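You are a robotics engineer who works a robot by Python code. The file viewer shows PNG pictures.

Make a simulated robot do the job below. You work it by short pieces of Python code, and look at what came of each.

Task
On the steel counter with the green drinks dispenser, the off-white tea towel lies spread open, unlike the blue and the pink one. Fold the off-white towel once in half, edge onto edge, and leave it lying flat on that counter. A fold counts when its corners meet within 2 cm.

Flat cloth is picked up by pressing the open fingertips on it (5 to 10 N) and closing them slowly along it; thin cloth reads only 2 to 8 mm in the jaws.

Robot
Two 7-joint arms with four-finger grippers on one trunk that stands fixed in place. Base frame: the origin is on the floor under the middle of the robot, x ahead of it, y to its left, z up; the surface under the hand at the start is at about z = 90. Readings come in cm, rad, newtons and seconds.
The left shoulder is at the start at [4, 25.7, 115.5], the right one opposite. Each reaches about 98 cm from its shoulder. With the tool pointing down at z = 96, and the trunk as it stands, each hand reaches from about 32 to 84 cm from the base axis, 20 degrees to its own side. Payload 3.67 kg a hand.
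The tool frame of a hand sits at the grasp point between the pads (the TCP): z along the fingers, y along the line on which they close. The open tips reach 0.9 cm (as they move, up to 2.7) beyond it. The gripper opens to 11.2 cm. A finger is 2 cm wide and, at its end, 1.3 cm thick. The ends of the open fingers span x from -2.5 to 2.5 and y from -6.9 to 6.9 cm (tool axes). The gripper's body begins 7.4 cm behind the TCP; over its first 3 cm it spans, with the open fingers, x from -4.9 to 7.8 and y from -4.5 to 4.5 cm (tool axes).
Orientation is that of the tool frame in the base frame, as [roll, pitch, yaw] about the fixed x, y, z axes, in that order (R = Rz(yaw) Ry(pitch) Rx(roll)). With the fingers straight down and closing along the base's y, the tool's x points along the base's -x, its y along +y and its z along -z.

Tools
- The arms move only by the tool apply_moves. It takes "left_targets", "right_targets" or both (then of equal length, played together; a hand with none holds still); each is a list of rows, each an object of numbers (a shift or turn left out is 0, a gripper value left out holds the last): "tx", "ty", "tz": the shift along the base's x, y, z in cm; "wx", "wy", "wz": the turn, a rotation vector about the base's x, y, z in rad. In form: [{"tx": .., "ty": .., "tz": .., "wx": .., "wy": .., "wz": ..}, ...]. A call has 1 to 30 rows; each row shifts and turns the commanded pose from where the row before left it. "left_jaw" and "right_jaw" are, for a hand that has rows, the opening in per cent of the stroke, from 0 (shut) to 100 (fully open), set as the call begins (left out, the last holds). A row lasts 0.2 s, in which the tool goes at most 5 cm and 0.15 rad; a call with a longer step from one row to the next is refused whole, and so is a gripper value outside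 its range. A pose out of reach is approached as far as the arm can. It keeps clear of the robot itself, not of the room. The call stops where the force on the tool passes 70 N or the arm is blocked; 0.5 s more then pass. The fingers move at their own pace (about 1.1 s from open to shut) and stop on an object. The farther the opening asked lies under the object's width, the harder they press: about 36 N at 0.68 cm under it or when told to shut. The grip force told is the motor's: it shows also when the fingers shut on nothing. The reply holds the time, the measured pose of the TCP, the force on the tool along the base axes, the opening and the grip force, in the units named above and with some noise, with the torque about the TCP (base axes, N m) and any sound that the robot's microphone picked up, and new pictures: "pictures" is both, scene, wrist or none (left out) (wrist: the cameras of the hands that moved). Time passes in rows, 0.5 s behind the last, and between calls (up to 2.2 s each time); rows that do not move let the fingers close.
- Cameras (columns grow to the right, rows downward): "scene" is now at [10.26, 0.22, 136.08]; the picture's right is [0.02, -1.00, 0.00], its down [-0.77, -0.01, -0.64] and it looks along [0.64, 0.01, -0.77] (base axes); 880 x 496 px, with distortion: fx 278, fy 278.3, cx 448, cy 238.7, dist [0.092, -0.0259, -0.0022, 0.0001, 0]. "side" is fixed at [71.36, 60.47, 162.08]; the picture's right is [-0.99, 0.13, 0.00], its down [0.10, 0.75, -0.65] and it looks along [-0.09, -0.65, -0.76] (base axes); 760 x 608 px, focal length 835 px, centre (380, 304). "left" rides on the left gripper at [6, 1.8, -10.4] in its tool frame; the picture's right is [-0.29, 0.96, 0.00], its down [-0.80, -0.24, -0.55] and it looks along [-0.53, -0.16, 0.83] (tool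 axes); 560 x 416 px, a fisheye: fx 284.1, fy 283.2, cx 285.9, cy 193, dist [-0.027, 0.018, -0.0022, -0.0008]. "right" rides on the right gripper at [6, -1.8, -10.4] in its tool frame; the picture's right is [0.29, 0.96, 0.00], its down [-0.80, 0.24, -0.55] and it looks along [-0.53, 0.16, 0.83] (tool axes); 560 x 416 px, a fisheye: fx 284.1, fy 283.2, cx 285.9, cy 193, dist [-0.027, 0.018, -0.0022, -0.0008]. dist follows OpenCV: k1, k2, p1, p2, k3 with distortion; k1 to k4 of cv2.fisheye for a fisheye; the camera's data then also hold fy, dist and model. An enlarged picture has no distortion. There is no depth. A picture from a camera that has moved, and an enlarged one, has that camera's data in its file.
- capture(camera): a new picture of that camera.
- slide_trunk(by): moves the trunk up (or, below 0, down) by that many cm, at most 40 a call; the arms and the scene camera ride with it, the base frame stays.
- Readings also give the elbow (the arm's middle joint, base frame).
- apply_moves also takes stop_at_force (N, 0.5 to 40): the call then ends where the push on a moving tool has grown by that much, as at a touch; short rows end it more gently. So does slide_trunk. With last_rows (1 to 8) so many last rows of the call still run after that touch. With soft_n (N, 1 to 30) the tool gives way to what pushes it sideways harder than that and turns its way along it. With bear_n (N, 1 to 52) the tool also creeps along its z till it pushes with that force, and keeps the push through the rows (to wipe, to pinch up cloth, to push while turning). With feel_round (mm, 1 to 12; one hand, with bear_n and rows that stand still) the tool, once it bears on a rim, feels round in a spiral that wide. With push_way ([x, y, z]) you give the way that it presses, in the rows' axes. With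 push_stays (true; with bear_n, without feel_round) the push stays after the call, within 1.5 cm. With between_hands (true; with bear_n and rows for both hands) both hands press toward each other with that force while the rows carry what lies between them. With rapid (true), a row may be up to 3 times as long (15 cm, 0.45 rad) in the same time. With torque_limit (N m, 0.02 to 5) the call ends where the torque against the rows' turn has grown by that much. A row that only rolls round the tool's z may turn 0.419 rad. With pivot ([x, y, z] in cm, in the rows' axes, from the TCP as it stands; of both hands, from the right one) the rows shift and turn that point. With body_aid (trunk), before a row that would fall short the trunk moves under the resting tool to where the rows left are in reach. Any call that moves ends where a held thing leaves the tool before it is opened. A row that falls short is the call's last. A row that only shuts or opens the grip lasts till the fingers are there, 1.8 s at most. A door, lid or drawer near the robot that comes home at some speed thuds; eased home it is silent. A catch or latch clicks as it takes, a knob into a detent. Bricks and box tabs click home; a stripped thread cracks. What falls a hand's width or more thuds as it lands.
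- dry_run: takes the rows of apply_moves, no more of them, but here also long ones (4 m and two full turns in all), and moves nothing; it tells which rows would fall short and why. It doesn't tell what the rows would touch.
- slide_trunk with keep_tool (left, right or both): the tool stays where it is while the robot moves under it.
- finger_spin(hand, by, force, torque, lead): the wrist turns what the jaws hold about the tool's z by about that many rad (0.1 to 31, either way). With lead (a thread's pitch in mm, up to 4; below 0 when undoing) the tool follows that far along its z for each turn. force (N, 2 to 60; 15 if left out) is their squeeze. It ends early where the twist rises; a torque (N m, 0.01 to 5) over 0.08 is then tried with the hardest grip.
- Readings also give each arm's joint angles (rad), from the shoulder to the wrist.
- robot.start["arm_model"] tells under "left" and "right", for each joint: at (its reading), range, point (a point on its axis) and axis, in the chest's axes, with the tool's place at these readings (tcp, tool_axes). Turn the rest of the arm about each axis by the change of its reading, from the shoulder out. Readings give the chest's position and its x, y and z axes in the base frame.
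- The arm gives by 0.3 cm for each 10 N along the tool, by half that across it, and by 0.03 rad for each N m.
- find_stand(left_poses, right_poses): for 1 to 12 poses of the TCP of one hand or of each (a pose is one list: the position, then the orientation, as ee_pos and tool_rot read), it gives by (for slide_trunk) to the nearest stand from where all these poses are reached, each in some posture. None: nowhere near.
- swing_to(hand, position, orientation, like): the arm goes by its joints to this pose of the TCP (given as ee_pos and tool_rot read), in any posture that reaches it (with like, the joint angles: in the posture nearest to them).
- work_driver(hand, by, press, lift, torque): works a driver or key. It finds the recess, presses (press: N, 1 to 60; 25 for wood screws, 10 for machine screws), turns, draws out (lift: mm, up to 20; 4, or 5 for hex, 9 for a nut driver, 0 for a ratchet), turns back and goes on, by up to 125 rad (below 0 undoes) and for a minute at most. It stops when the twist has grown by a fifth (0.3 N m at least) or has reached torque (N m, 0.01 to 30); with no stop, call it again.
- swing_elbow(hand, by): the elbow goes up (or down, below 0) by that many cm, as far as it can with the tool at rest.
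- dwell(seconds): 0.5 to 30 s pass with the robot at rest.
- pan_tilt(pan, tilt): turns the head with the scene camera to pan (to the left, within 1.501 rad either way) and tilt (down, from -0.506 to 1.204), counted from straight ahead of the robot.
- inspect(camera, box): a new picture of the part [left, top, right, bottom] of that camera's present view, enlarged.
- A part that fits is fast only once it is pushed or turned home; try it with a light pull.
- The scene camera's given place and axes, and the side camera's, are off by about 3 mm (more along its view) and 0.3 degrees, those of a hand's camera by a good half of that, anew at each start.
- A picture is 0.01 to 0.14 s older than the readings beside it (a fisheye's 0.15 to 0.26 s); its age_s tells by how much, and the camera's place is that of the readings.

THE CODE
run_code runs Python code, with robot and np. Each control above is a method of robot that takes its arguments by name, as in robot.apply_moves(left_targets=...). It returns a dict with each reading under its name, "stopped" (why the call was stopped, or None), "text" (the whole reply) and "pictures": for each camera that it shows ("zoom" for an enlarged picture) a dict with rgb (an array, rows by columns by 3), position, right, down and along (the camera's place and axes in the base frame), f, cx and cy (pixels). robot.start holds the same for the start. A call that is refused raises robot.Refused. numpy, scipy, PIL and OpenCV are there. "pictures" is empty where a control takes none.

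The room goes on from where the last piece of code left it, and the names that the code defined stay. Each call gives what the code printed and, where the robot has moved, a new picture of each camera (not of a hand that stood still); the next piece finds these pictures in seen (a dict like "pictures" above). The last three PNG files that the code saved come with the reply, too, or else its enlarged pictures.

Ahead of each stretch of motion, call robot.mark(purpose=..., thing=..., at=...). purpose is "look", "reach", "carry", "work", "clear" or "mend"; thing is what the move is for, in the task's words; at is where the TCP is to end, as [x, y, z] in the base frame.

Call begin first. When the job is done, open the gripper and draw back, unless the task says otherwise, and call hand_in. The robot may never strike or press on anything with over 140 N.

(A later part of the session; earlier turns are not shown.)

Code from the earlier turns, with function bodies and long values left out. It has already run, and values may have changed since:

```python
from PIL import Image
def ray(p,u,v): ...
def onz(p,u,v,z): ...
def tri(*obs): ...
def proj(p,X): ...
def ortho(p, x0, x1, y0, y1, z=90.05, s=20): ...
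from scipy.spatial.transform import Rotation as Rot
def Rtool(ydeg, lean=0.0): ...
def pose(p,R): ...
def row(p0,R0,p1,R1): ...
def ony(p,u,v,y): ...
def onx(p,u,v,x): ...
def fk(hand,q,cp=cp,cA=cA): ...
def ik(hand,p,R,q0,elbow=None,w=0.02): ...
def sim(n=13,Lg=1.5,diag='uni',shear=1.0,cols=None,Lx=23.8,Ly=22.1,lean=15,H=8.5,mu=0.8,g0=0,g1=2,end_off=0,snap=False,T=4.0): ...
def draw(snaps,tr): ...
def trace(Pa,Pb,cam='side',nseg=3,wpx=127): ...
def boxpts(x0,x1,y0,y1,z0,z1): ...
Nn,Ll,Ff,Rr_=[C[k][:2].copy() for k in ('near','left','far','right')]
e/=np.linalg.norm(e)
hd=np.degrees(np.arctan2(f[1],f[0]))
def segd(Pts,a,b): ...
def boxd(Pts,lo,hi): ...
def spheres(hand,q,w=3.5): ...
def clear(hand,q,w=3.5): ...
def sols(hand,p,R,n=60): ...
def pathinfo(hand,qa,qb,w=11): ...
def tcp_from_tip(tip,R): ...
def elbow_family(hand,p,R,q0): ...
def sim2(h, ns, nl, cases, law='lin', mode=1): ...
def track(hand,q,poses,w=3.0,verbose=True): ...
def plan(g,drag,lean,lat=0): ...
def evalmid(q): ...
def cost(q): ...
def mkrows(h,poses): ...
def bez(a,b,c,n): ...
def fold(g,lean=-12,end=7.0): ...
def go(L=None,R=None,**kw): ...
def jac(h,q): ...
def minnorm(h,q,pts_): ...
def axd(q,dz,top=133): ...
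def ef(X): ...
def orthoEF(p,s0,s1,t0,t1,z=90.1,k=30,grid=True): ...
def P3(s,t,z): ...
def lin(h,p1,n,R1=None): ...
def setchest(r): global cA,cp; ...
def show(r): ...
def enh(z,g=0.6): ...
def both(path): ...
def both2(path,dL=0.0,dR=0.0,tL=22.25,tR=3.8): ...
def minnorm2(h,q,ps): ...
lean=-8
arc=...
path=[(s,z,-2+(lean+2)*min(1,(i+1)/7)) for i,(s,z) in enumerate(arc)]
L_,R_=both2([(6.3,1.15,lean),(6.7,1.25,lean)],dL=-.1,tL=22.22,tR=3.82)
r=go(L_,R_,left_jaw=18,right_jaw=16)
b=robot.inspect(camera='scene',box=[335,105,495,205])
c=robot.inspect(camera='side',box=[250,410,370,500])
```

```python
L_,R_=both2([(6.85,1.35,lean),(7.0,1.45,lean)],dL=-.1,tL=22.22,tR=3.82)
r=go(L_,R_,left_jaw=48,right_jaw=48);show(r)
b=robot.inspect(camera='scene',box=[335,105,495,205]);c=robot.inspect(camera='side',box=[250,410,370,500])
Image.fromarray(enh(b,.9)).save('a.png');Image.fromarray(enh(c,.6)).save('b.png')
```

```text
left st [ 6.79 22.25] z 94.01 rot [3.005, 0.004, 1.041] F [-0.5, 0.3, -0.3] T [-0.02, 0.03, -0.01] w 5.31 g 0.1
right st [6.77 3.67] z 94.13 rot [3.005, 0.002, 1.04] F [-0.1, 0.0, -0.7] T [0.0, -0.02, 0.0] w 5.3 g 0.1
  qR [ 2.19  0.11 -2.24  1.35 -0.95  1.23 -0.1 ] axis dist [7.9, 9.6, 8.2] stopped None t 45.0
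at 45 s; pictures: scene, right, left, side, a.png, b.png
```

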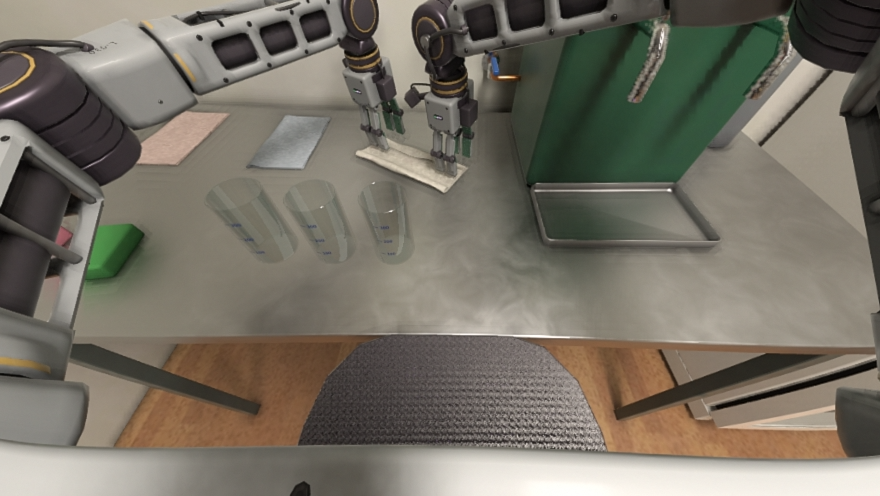

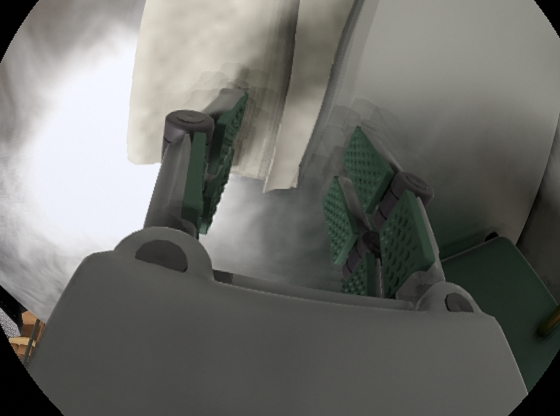

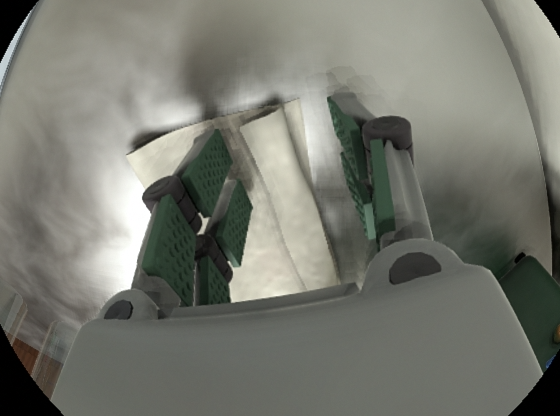

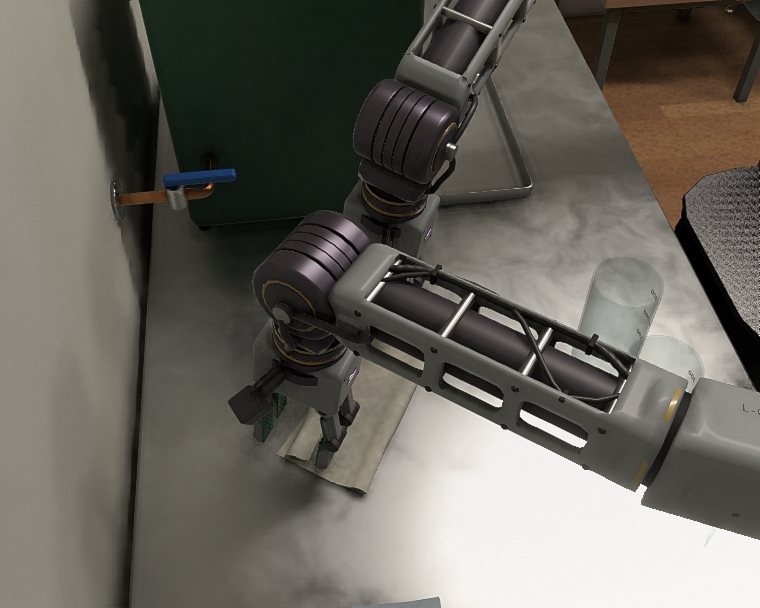

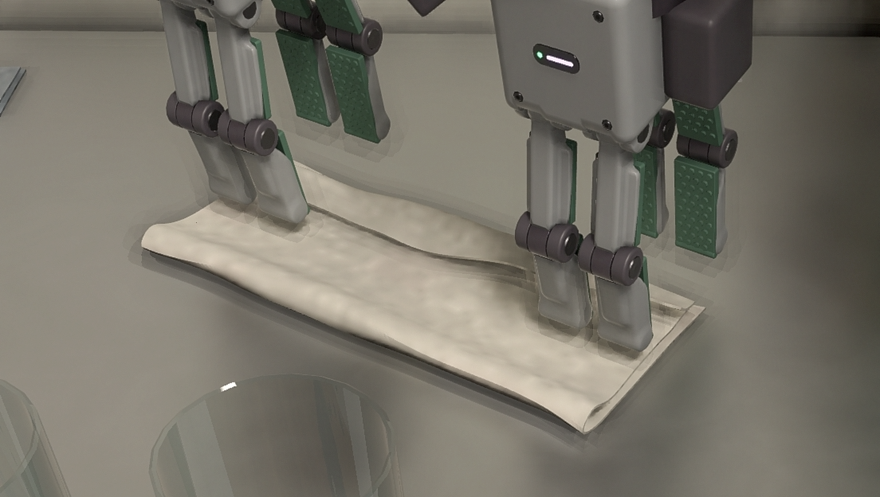

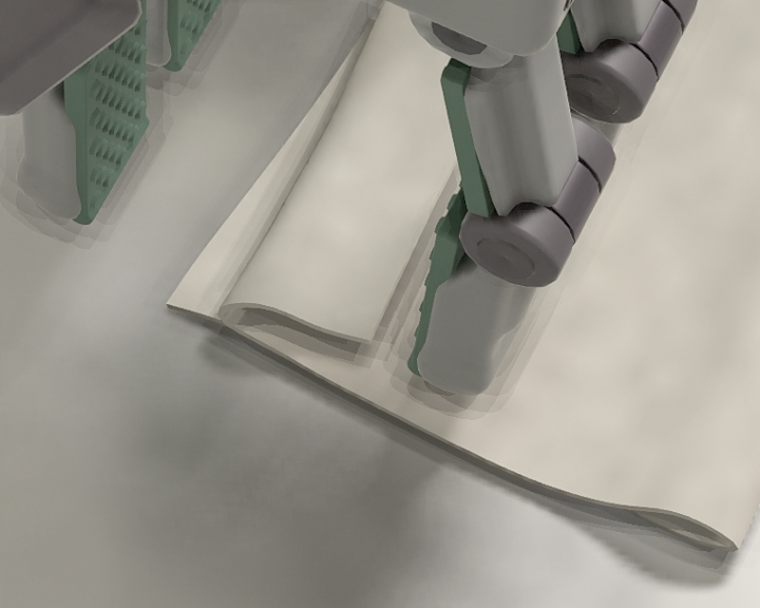

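```python
Sb=b['pictures']['zoom'];Dc=c['pictures']['zoom']
wl=robot.inspect(camera='left',box=[200,70,340,190]);wr=robot.inspect(camera='right',box=[220,110,340,220]);sr=robot.inspect(camera='scene',box=[435,155,475,195])
Image.fromarray(enh(wl,.9)).save('a.png');Image.fromarray(enh(wr,.8)).save('b.png');Image.fromarray(enh(sr,.8)).save('c.png')
WL,WR,SR=[x['pictures']['zoom'] for x in (wl,wr,sr)]
def ont(p,u,v,t):
    o,d=ray(p,u,v);X=o+d*((t-(o[:2]-Nn)@e)/(d[:2]@e));return np.r_[ef(X),X[2]]
print('F',ef(onz(Dc,167,305,90.1)),'crease',ef(onz(Dc,737,548,90.2)))
for z in (90.3,90.6,91.0): print(z,'fold',ef(onz(Dc,220,312,z)),'hem corner',ef(onz(Dc,372,342,z)),'tip',ef(onz(Dc,413,372,z)))
```

```text
F [ 9.08 24.82] crease [-0.77 25.3 ]
90.3 fold [ 8.19 24.72] hem corner [ 5.79 24.29] tip [ 4.98 24.52]
90.6 fold [ 8.09 24.86] hem corner [ 5.69 24.44] tip [ 4.89 24.67]
91.0 fold [ 7.95 25.06] hem corner [ 5.57 24.64] tip [ 4.77 24.87]
at 45 s; pictures: a.png, b.png, c.png
```

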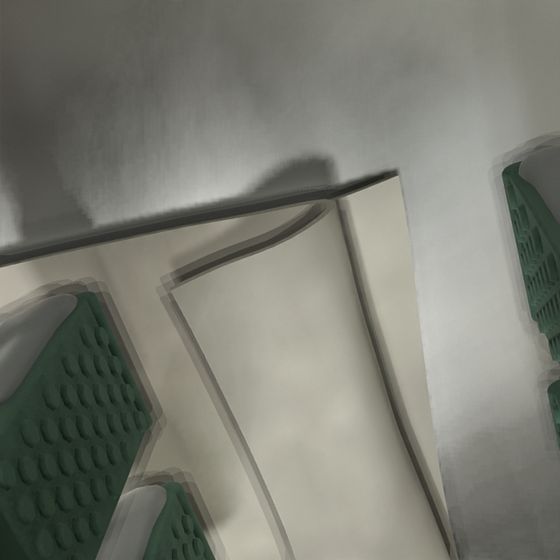

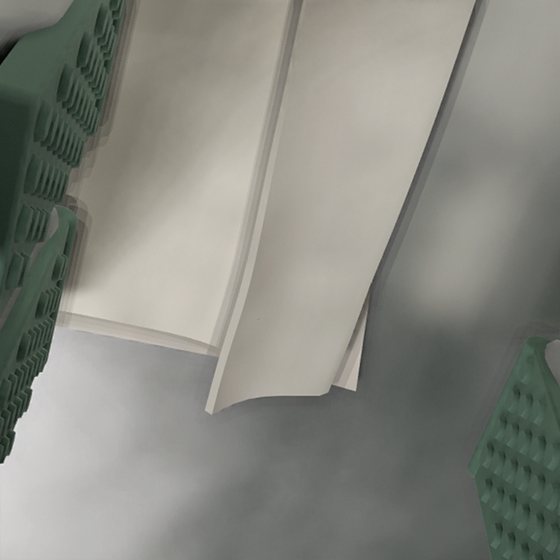

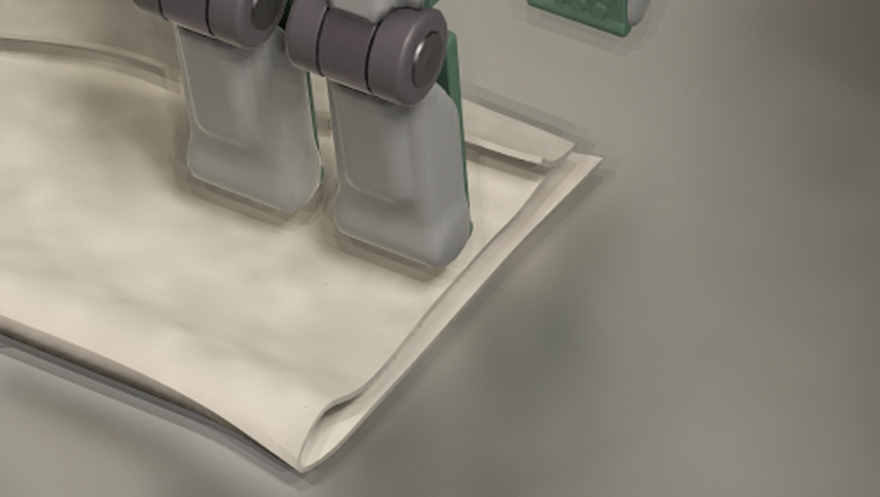

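```python
def t3(*o):
    X,er=tri(*o);return np.r_[ef(X),X[2]],er
print('L hem corner',t3((WL,172,288),(Dc,372,342)),'fold',t3((WL,330,203),(Dc,220,314)),'F',t3((WL,399,176),(Dc,167,305)),'pad tip',t3((WL,92,293),(Dc,413,374)))
print('R hem corner',t3((WR,208,412),(SR,542,160)),'fold',t3((WR,330,392),(SR,575,145)),'R',t3((WR,356,390),(SR,603,157)))
for z in (90.2,90.6,91.0):
    print(z,'WL hem',ef(onz(WL,172,288,z)),'fold',ef(onz(WL,330,203,z)),'F',ef(onz(WL,399,176,z)),'| WR hem',ef(onz(WR,208,412,z)),'fold',ef(onz(WR,330,392,z)),'R',ef(onz(WR,356,390,z)))
print('crease R',ef(onz(SR,302,468,90.2)),'R',ef(onz(SR,603,157,90.1)))
Image.fromarray(np.hstack([orthoEF(p,-4,12,-2,28,k=26,z=90.4) for p in (seen['left'],seen['right'],Sb)])).save('o.png')
```

```text
L hem corner (array([ 5.51, 24.47, 91.02]), [0.17, 0.17]) fold (array([ 7.88, 24.81, 90.82]), [0.22, 0.22]) F (array([ 8.94, 24.64, 90.08]), [0.22, 0.22]) pad tip (array([ 4.59, 24.87, 91.35]), [0.2, 0.2])
R hem corner (array([ 6.6 ,  1.03, 91.42]), [0.16, 0.16]) fold (array([ 8.24,  1.2 , 90.69]), [0.2, 0.2]) R (array([ 8.8 ,  0.94, 90.16]), [0.17, 0.17])
90.2 WL hem [ 5.32 24.06] fold [ 7.78 24.46] F [ 8.78 24.5 ] | WR hem [7.03 0.06] fold [8.59 0.72] R [8.94 0.83]
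90.6 WL hem [ 5.38 24.18] fold [ 7.76 24.57] F [ 8.74 24.61] | WR hem [6.93 0.33] fold [8.45 0.98] R [8.78 1.08]
91.0 WL hem [ 5.43 24.3 ] fold [ 7.75 24.67] F [ 8.69 24.71] | WR hem [6.83 0.61] fold [8.31 1.23] R [8.63 1.33]
crease R [-1.46  1.12] R [8.65 1.  ]
at 45 s; pictures: o.png
```

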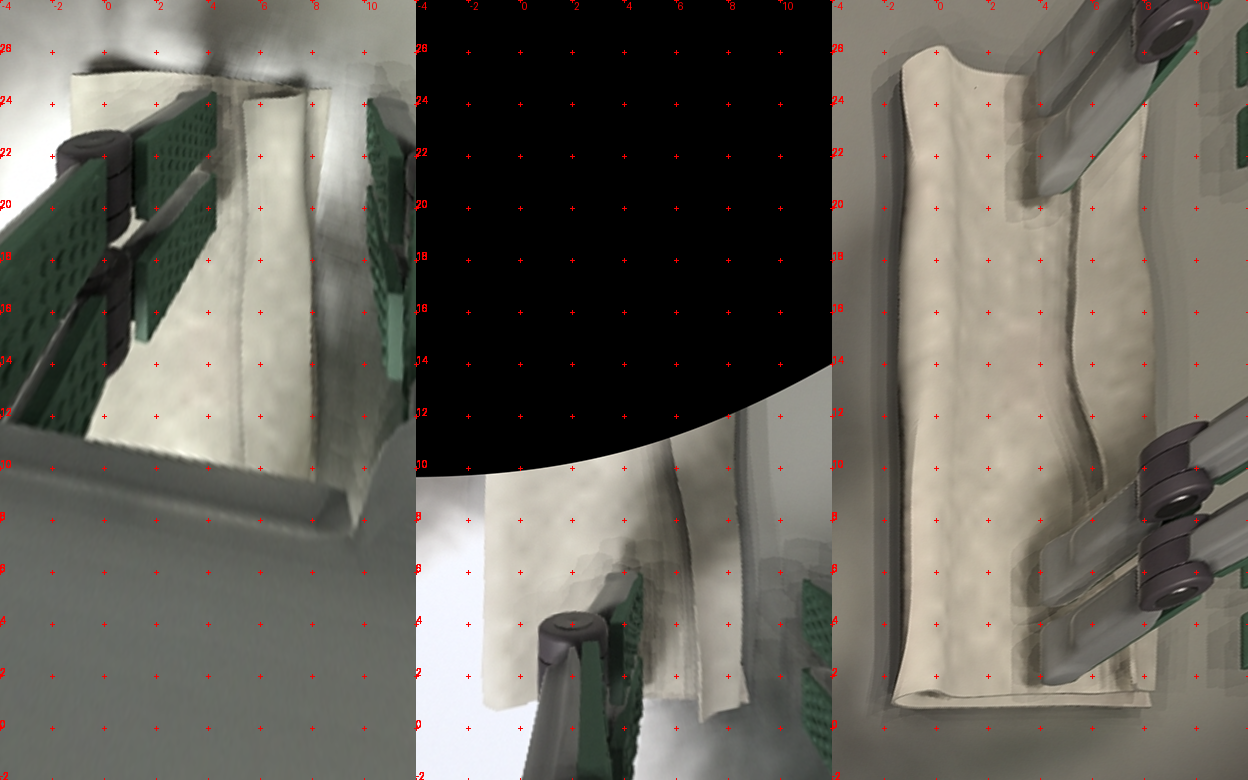

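```python
def ext(w): return 2.7-(5-np.sqrt(25-((w-3.5)/2)**2))
def padpose(s,t,zlow,w,lean):
    # pose with the near pad's lower edge at s and the finger's lowest point at zlow
    R=Rtool(hd,lean);X=P3(s,t,zlow+0.9*abs(np.sin(np.radians(lean))))
    return X-R@np.array([0,-w/2,ext(w)]),R
robot.mark(purpose='mend',thing='off-white tea towel',at=[float(x) for x in padpose(6.6,22.22,90.58,2.8,-5)[0]])
pL_,RL_=padpose(4.55,22.22,90.58,5.3,-5);pR_,RR_=padpose(5.0,3.82,90.75,5.3,-12)
r=go(lin('left',pL_,2,RL_),lin('right',pR_,2,RR_));show(r)
pL_,RL_=padpose(6.6,22.22,90.58,2.8,-5);pR_,RR_=padpose(7.2,3.82,90.75,2.8,-12)
r=go(lin('left',pL_,3,RL_),lin('right',pR_,3,RR_),left_jaw=25,right_jaw=25);show(r)
def look():
    global b,c,wl,wr
    b=robot.inspect(camera='scene',box=[335,105,495,205]);c=robot.inspect(camera='side',box=[250,410,370,500])
    wl=robot.inspect(camera='left',box=[200,60,360,220]);wr=robot.inspect(camera='right',box=[210,60,370,220])
    Image.fromarray(enh(b,.9)).save('a.png');Image.fromarray(enh(c,.6)).save('b.png');Image.fromarray(np.hstack([enh(wl,.8),enh(wr,.8)])).save('c.png')
look()
```

```text
left st [ 7.14 22.23] z 93.45 rot [3.057, -0.003, 1.042] F [0.1, -0.3, -0.3] T [-0.01, -0.02, -0.01] w 5.31 g 0.0
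right st [7.3  3.63] z 93.95 rot [2.935, -0.002, 1.042] F [-0.7, 0.1, 0.0] T [-0.03, -0.02, -0.01] w 5.3 g 0.0
  qR [ 2.18  0.13 -2.21  1.39 -1.06  1.23 -0.04] axis dist [8.0, 9.4, 8.7] stopped None t 46.0
left st [ 7.85 22.23] z 93.4 rot [3.058, 0.0, 1.042] F [-0.1, -0.3, -0.5] T [-0.01, 0.03, -0.01] w 2.84 g 0.0
right st [8.25 3.7 ] z 93.75 rot [2.936, 0.001, 1.043] F [0.6, 0.6, 0.6] T [0.03, 0.01, 0.03] w 2.84 g 0.1
  qR [ 2.16  0.13 -2.21  1.36 -1.06  1.23 -0.06] axis dist [7.4, 8.7, 7.9] stopped None t 47.1
at 47 s; pictures: scene, right, left, side, a.png, b.png, c.png
```

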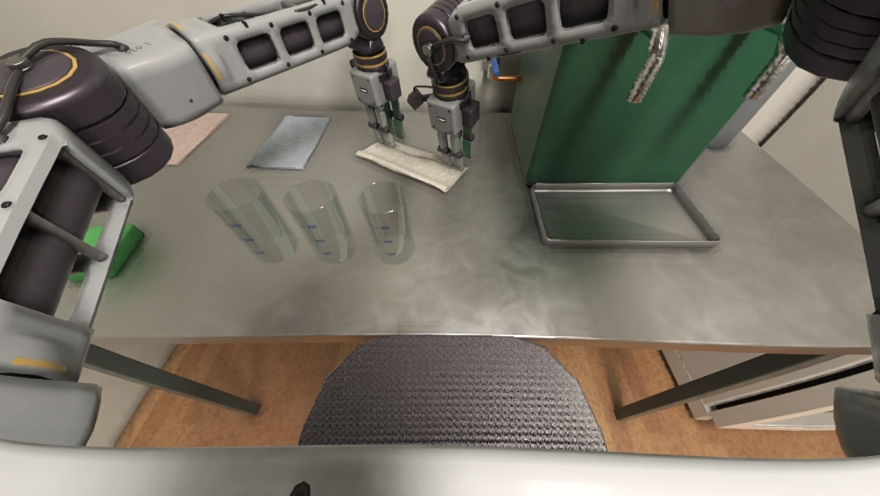

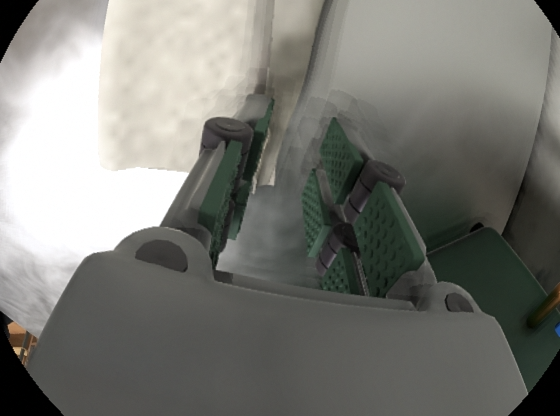

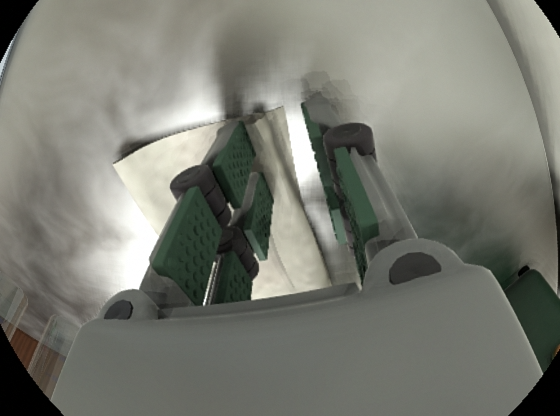

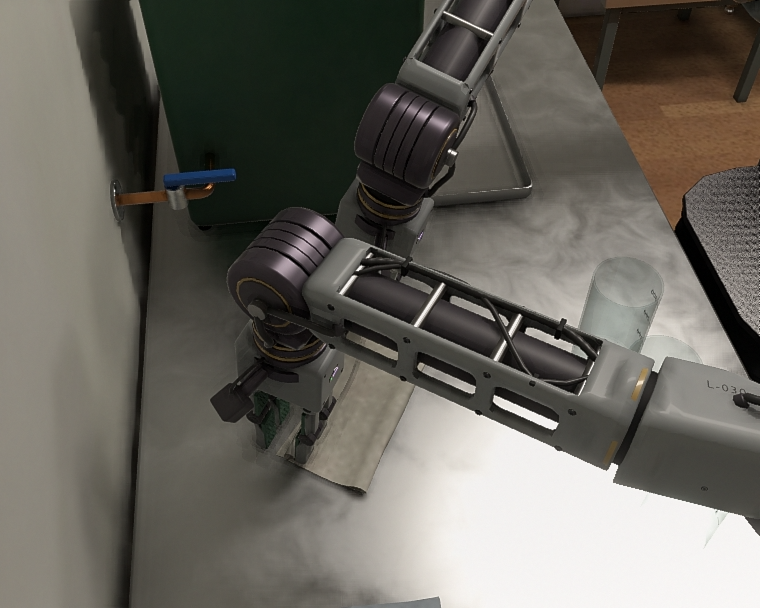

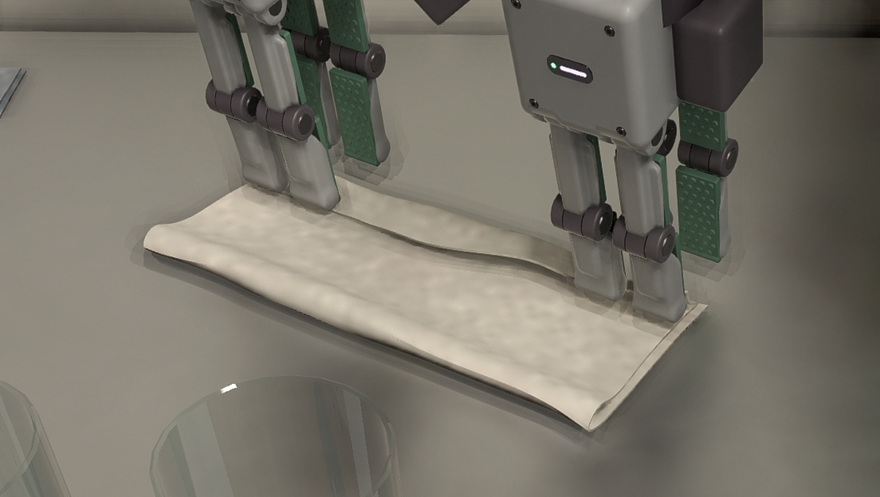

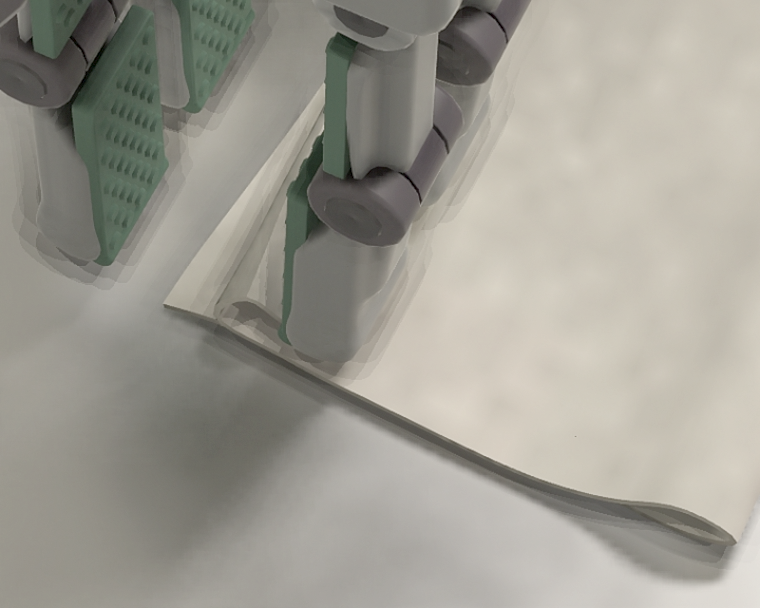

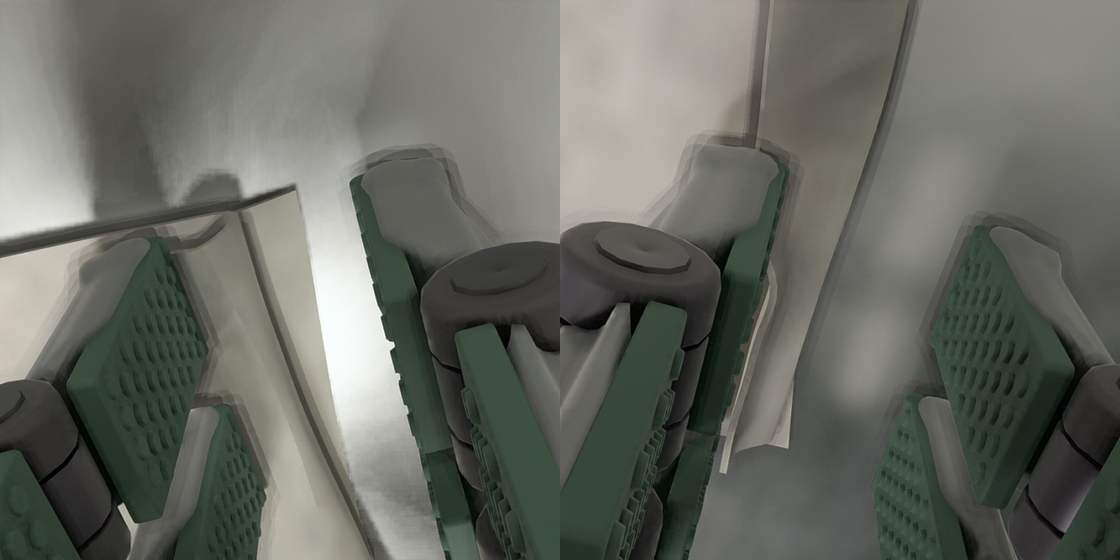

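```python
c2=robot.inspect(camera='side',box=[270,440,320,480]);wl2=robot.inspect(camera='left',box=[225,95,300,150]);wr2=robot.inspect(camera='right',box=[235,85,305,205]);s2=robot.inspect(camera='scene',box=[430,150,470,180])
Image.fromarray(enh(c2,.6)).save('a.png');Image.fromarray(np.hstack([enh(wl2,.7)[:400],enh(wr2,.7)[80:480]])).save('b.png');Image.fromarray(enh(s2,.8)).save('c.png')
WL=wl['pictures']['zoom'];Dc=c['pictures']['zoom']
print('pad tip',t3((WL,158,237),(Dc,283,340)),'lead pad tip',t3((WL,352,178),(Dc,108,265)),'F',t3((WL,297,187),(Dc,163,304)))
pt=np.array(r['left_ee_pos']);Rt=Rot.from_euler('xyz',r['left_tool_rot']).as_matrix()
for o in (((WL,158,237),(Dc,283,340)),((WL,352,178),(Dc,108,265))): print(Rt.T@(tri(*o)[0]-pt))
print(wl2['pictures']['zoom']['rgb'].shape,wr2['pictures']['zoom']['rgb'].shape)
```

```text
pad tip (array([ 6.78, 24.93, 91.  ]), [0.19, 0.19]) lead pad tip (array([ 9.7 , 24.96, 91.33]), [0.21, 0.21]) F (array([ 8.92, 24.84, 90.49]), [0.19, 0.19])
[ 2.71 -1.26  2.3 ]
[2.73 1.67 2.22]
(560, 560, 3) (560, 560, 3)
at 47 s; pictures: a.png, b.png, c.png
```

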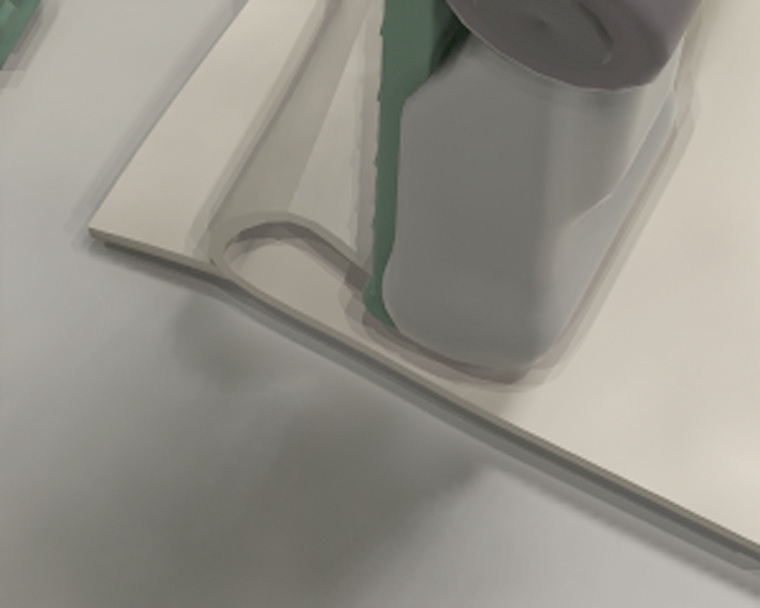

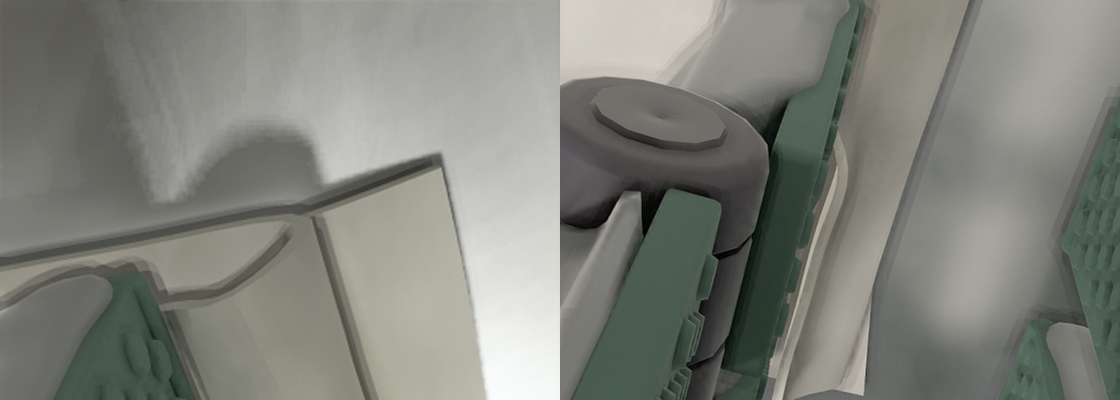

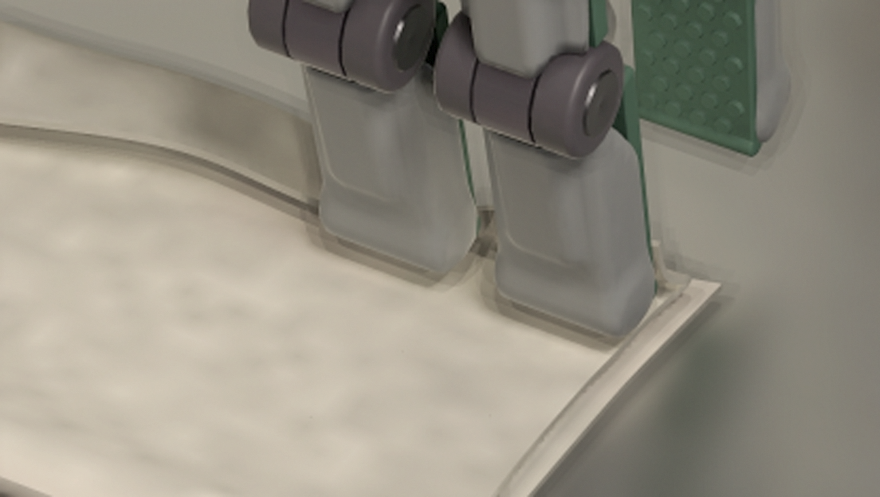

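```python
robot.mark(purpose='mend',thing='off-white tea towel',at=[float(x) for x in padpose(4.7,25.2,90.75,3.6,-2)[0]])
L_=[padpose(6.5,22.3,91.15,2.8,-5),padpose(5.6,23.3,91.3,2.8,-4),padpose(4.9,24.6,91.1,2.8,-3),padpose(4.7,25.3,90.75,2.8,-2)]
R_=[padpose(7.0,3.8,91.1,2.8,-12),padpose(6.2,3.7,91.2,2.8,-12),padpose(5.5,3.6,91.0,2.8,-11),padpose(5.3,3.5,90.75,2.8,-10)]
r=go(L_,R_);show(r);look()
```

```text
left st [ 6.12 25.45] z 93.37 rot [3.111, -0.001, 1.04] F [0.3, 0.4, -0.7] T [-0.01, -0.01, -0.03] w 2.78 g 0.1
right st [6.29 3.39] z 93.85 rot [2.971, 0.003, 1.044] F [-0.1, -0.4, -0.2] T [0.03, 0.0, 0.02] w 2.84 g 0.0
  qR [ 2.17  0.14 -2.19  1.4  -1.04  1.24 -0.04] axis dist [7.7, 9.0, 8.6] stopped None t 48.4
at 48 s; pictures: scene, right, left, side, a.png, b.png, c.png
```

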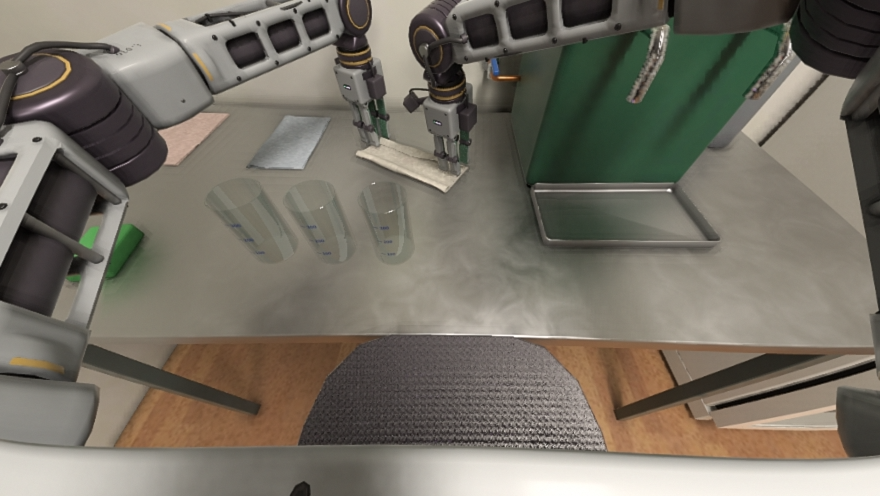

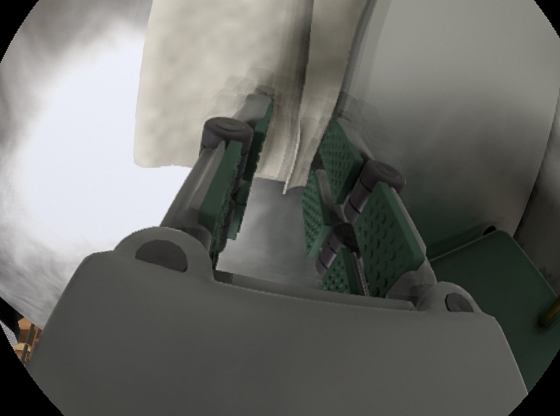

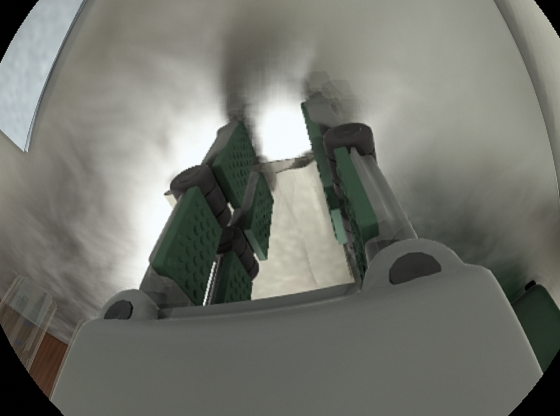

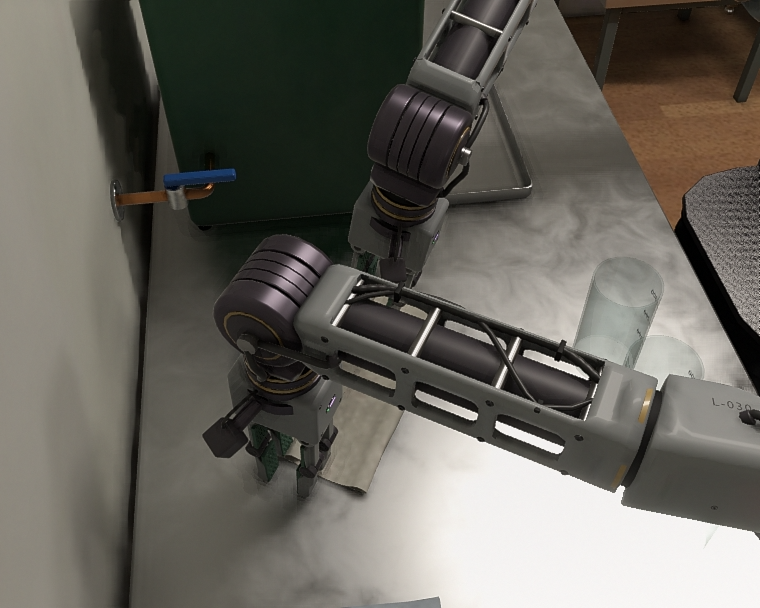

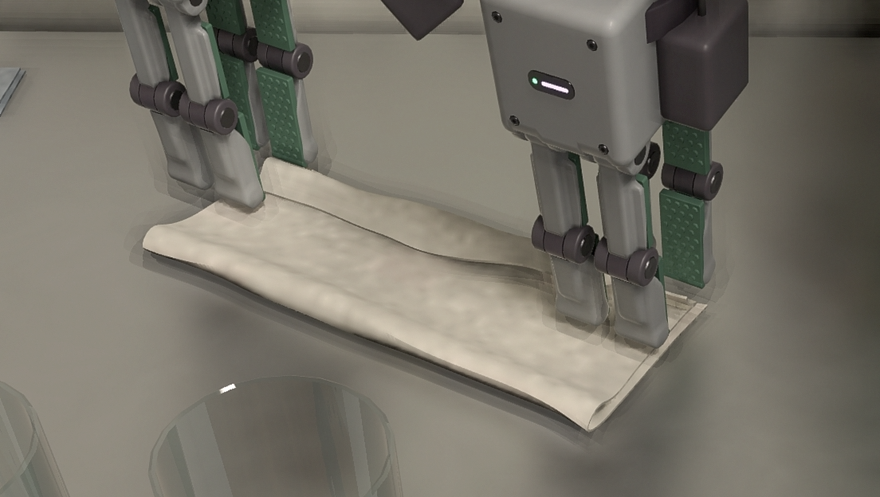

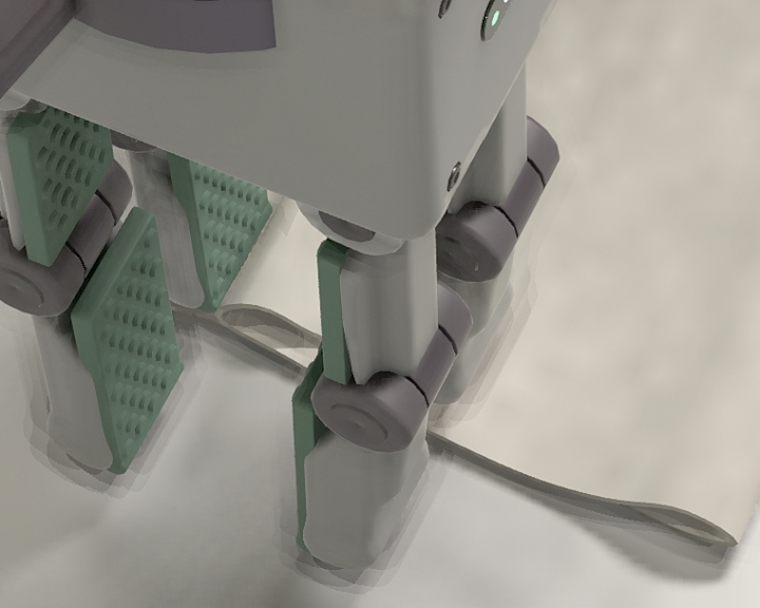

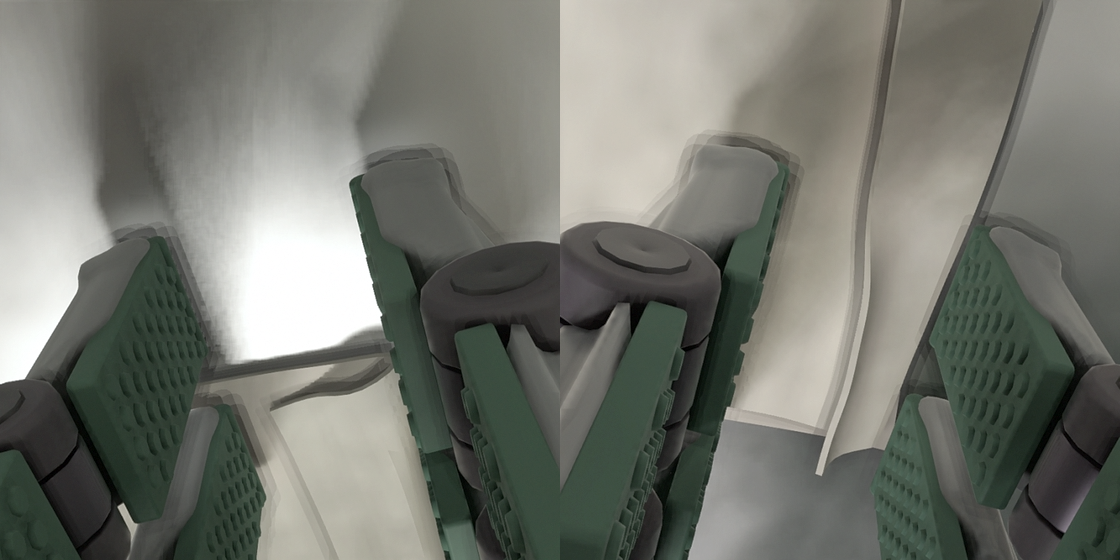

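```python
robot.mark(purpose='mend',thing='off-white tea towel',at=[float(x) for x in padpose(7.1,3.5,90.55,2.8,-11)[0]])
r=robot.swing_elbow(hand='right',by=2.8);show(r)
R_=[padpose(5.6,3.5,90.55,2.8,-10),padpose(6.1,3.5,90.53,2.8,-10),padpose(6.6,3.5,90.53,2.8,-10),padpose(7.1,3.5,90.53,2.8,-10)]
L_=[padpose(4.6,25.2,91.6,2.8,-2),padpose(4.2,24.3,92.4,2.8,-3),padpose(3.8,23.0,92.8,2.8,-4),padpose(3.6,22.0,92.8,2.8,-5)]
r=go(L_,R_);show(r);look()
```

```text
left st [ 6.06 25.42] z 93.31 rot [3.11, 0.001, 1.042] F [-0.1, -0.2, 0.2] T [-0.03, -0.04, -0.02] w 2.78 g 0.1
right st [6.25 3.51] z 93.82 rot [2.97, 0.002, 1.044] F [-0.7, 1.0, -0.5] T [0.0, 0.0, 0.05] w 2.84 g 0.1
  qR [ 2.26  0.07 -2.33  1.4  -0.88  1.15 -0.11] axis dist [9.8, 11.6, 9.8] stopped None t 49.2
left st [ 4.79 22.09] z 95.62 rot [3.055, -0.001, 1.042] F [0.3, 0.2, 0.7] T [-0.03, 0.01, 0.0] w 2.78 g 0.2
right st [8.33 3.47] z 93.53 rot [2.971, 0.002, 1.042] F [-0.2, -0.3, -0.1] T [0.05, 0.0, 0.0] w 2.84 g 0.1
  qR [ 2.18  0.12 -2.24  1.35 -0.99  1.22 -0.1 ] axis dist [7.4, 8.8, 7.7] stopped None t 50.4
at 50 s; pictures: scene, right, left, side, a.png, b.png, c.png
```

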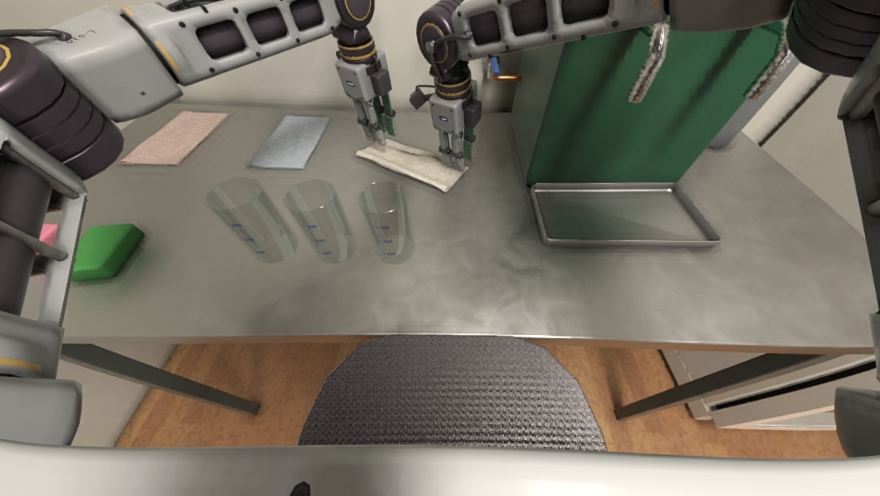

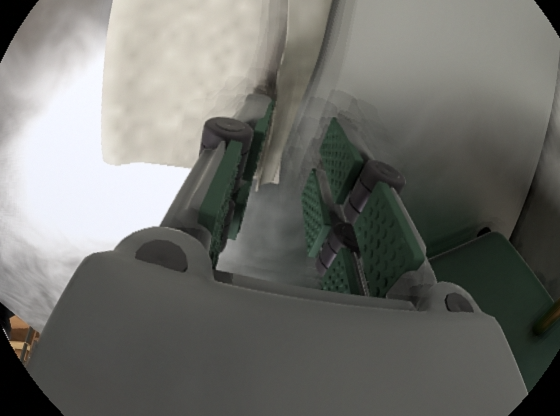

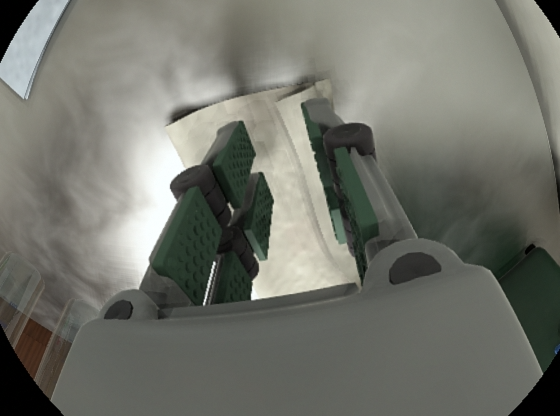

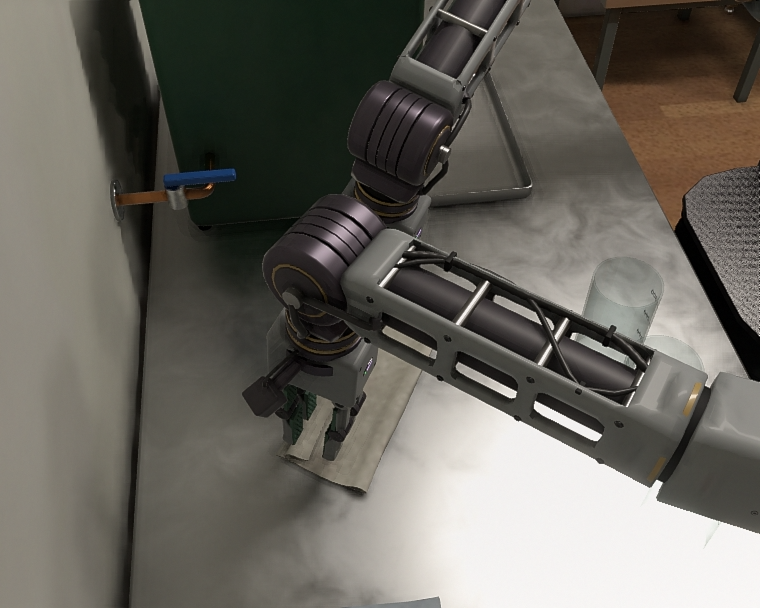

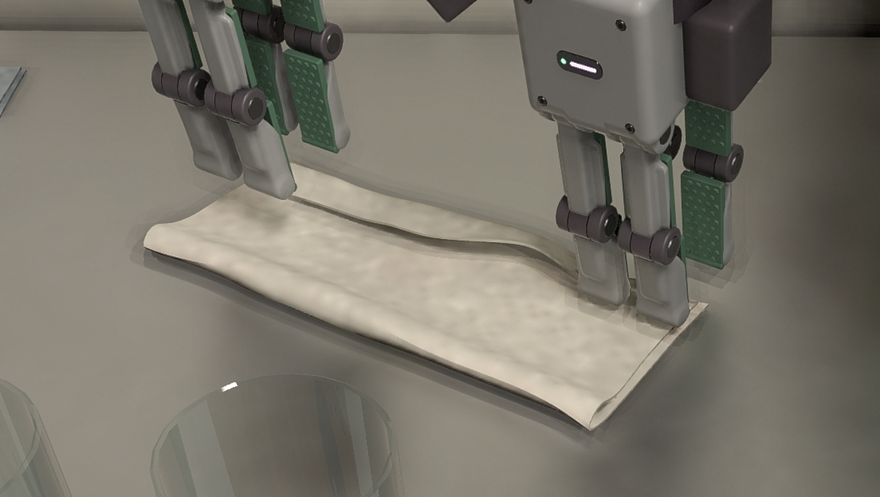

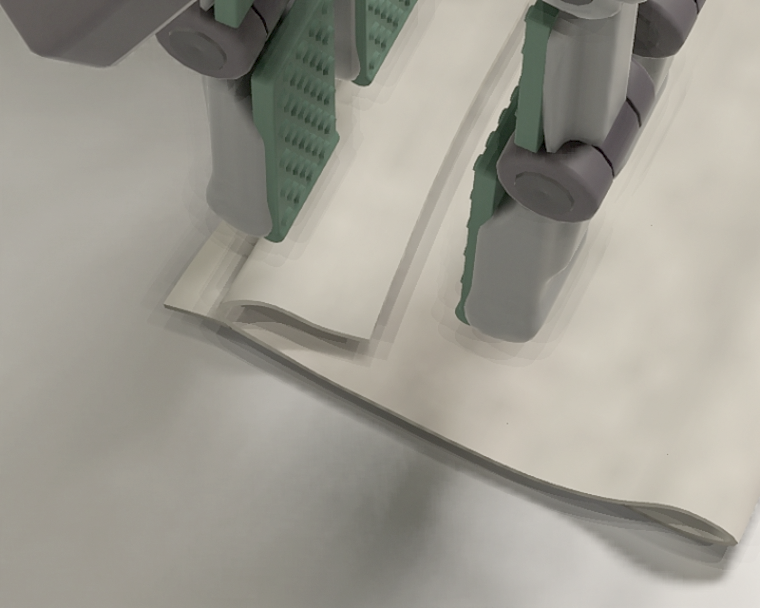

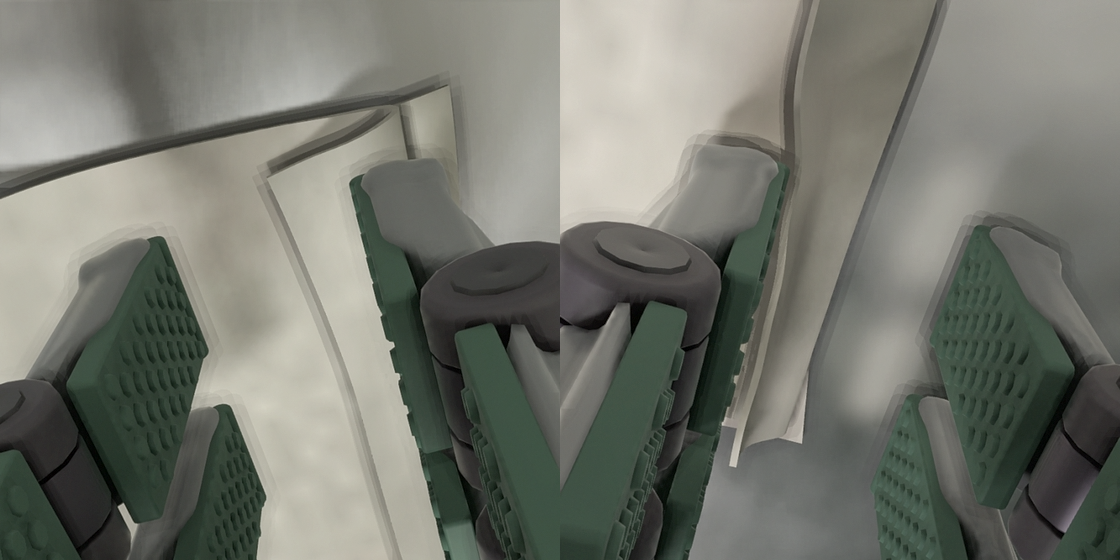

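```python
robot.mark(purpose='mend',thing='off-white tea towel',at=[float(x) for x in padpose(8.4,3.5,90.7,0.1,-10)[0]])
r=go(None,[padpose(7.8,3.5,90.6,1.5,-10)],right_jaw=13);show(r)
r=go(None,[padpose(8.45,3.5,90.72,0.1,-10)]*2,right_jaw=0);show(r);look()
```

```text
left st [ 4.84 22.09] z 95.66 rot [3.052, 0.0, 1.041] F [0.1, -0.3, 0.2] T [0.0, 0.01, 0.01] w 2.78 g 0.1
right st [8.29 3.3 ] z 93.56 rot [2.971, 0.003, 1.042] F [0.6, 0.2, -1.2] T [-0.02, 0.04, 0.01] w 1.43 g 0.2
  qR [ 2.18  0.12 -2.24  1.35 -0.99  1.22 -0.1 ] axis dist [7.4, 8.8, 7.6] stopped None t 51.3
left st [ 4.84 22.09] z 95.66 rot [3.052, 0.0, 1.041] F [-0.8, 0.1, 0.6] T [0.0, 0.01, 0.03] w 2.78 g 0.1
right st [8.24 3.43] z 93.34 rot [2.964, -0.001, 1.041] F [-0.1, -0.5, 0.4] T [-0.01, -0.01, 0.01] w 0.22 g 36.0
  qR [ 2.18  0.12 -2.25  1.35 -1.    1.21 -0.09] axis dist [7.4, 8.8, 7.7] stopped None t 51.9
at 52 s; pictures: scene, right, side, a.png, b.png, c.png
```

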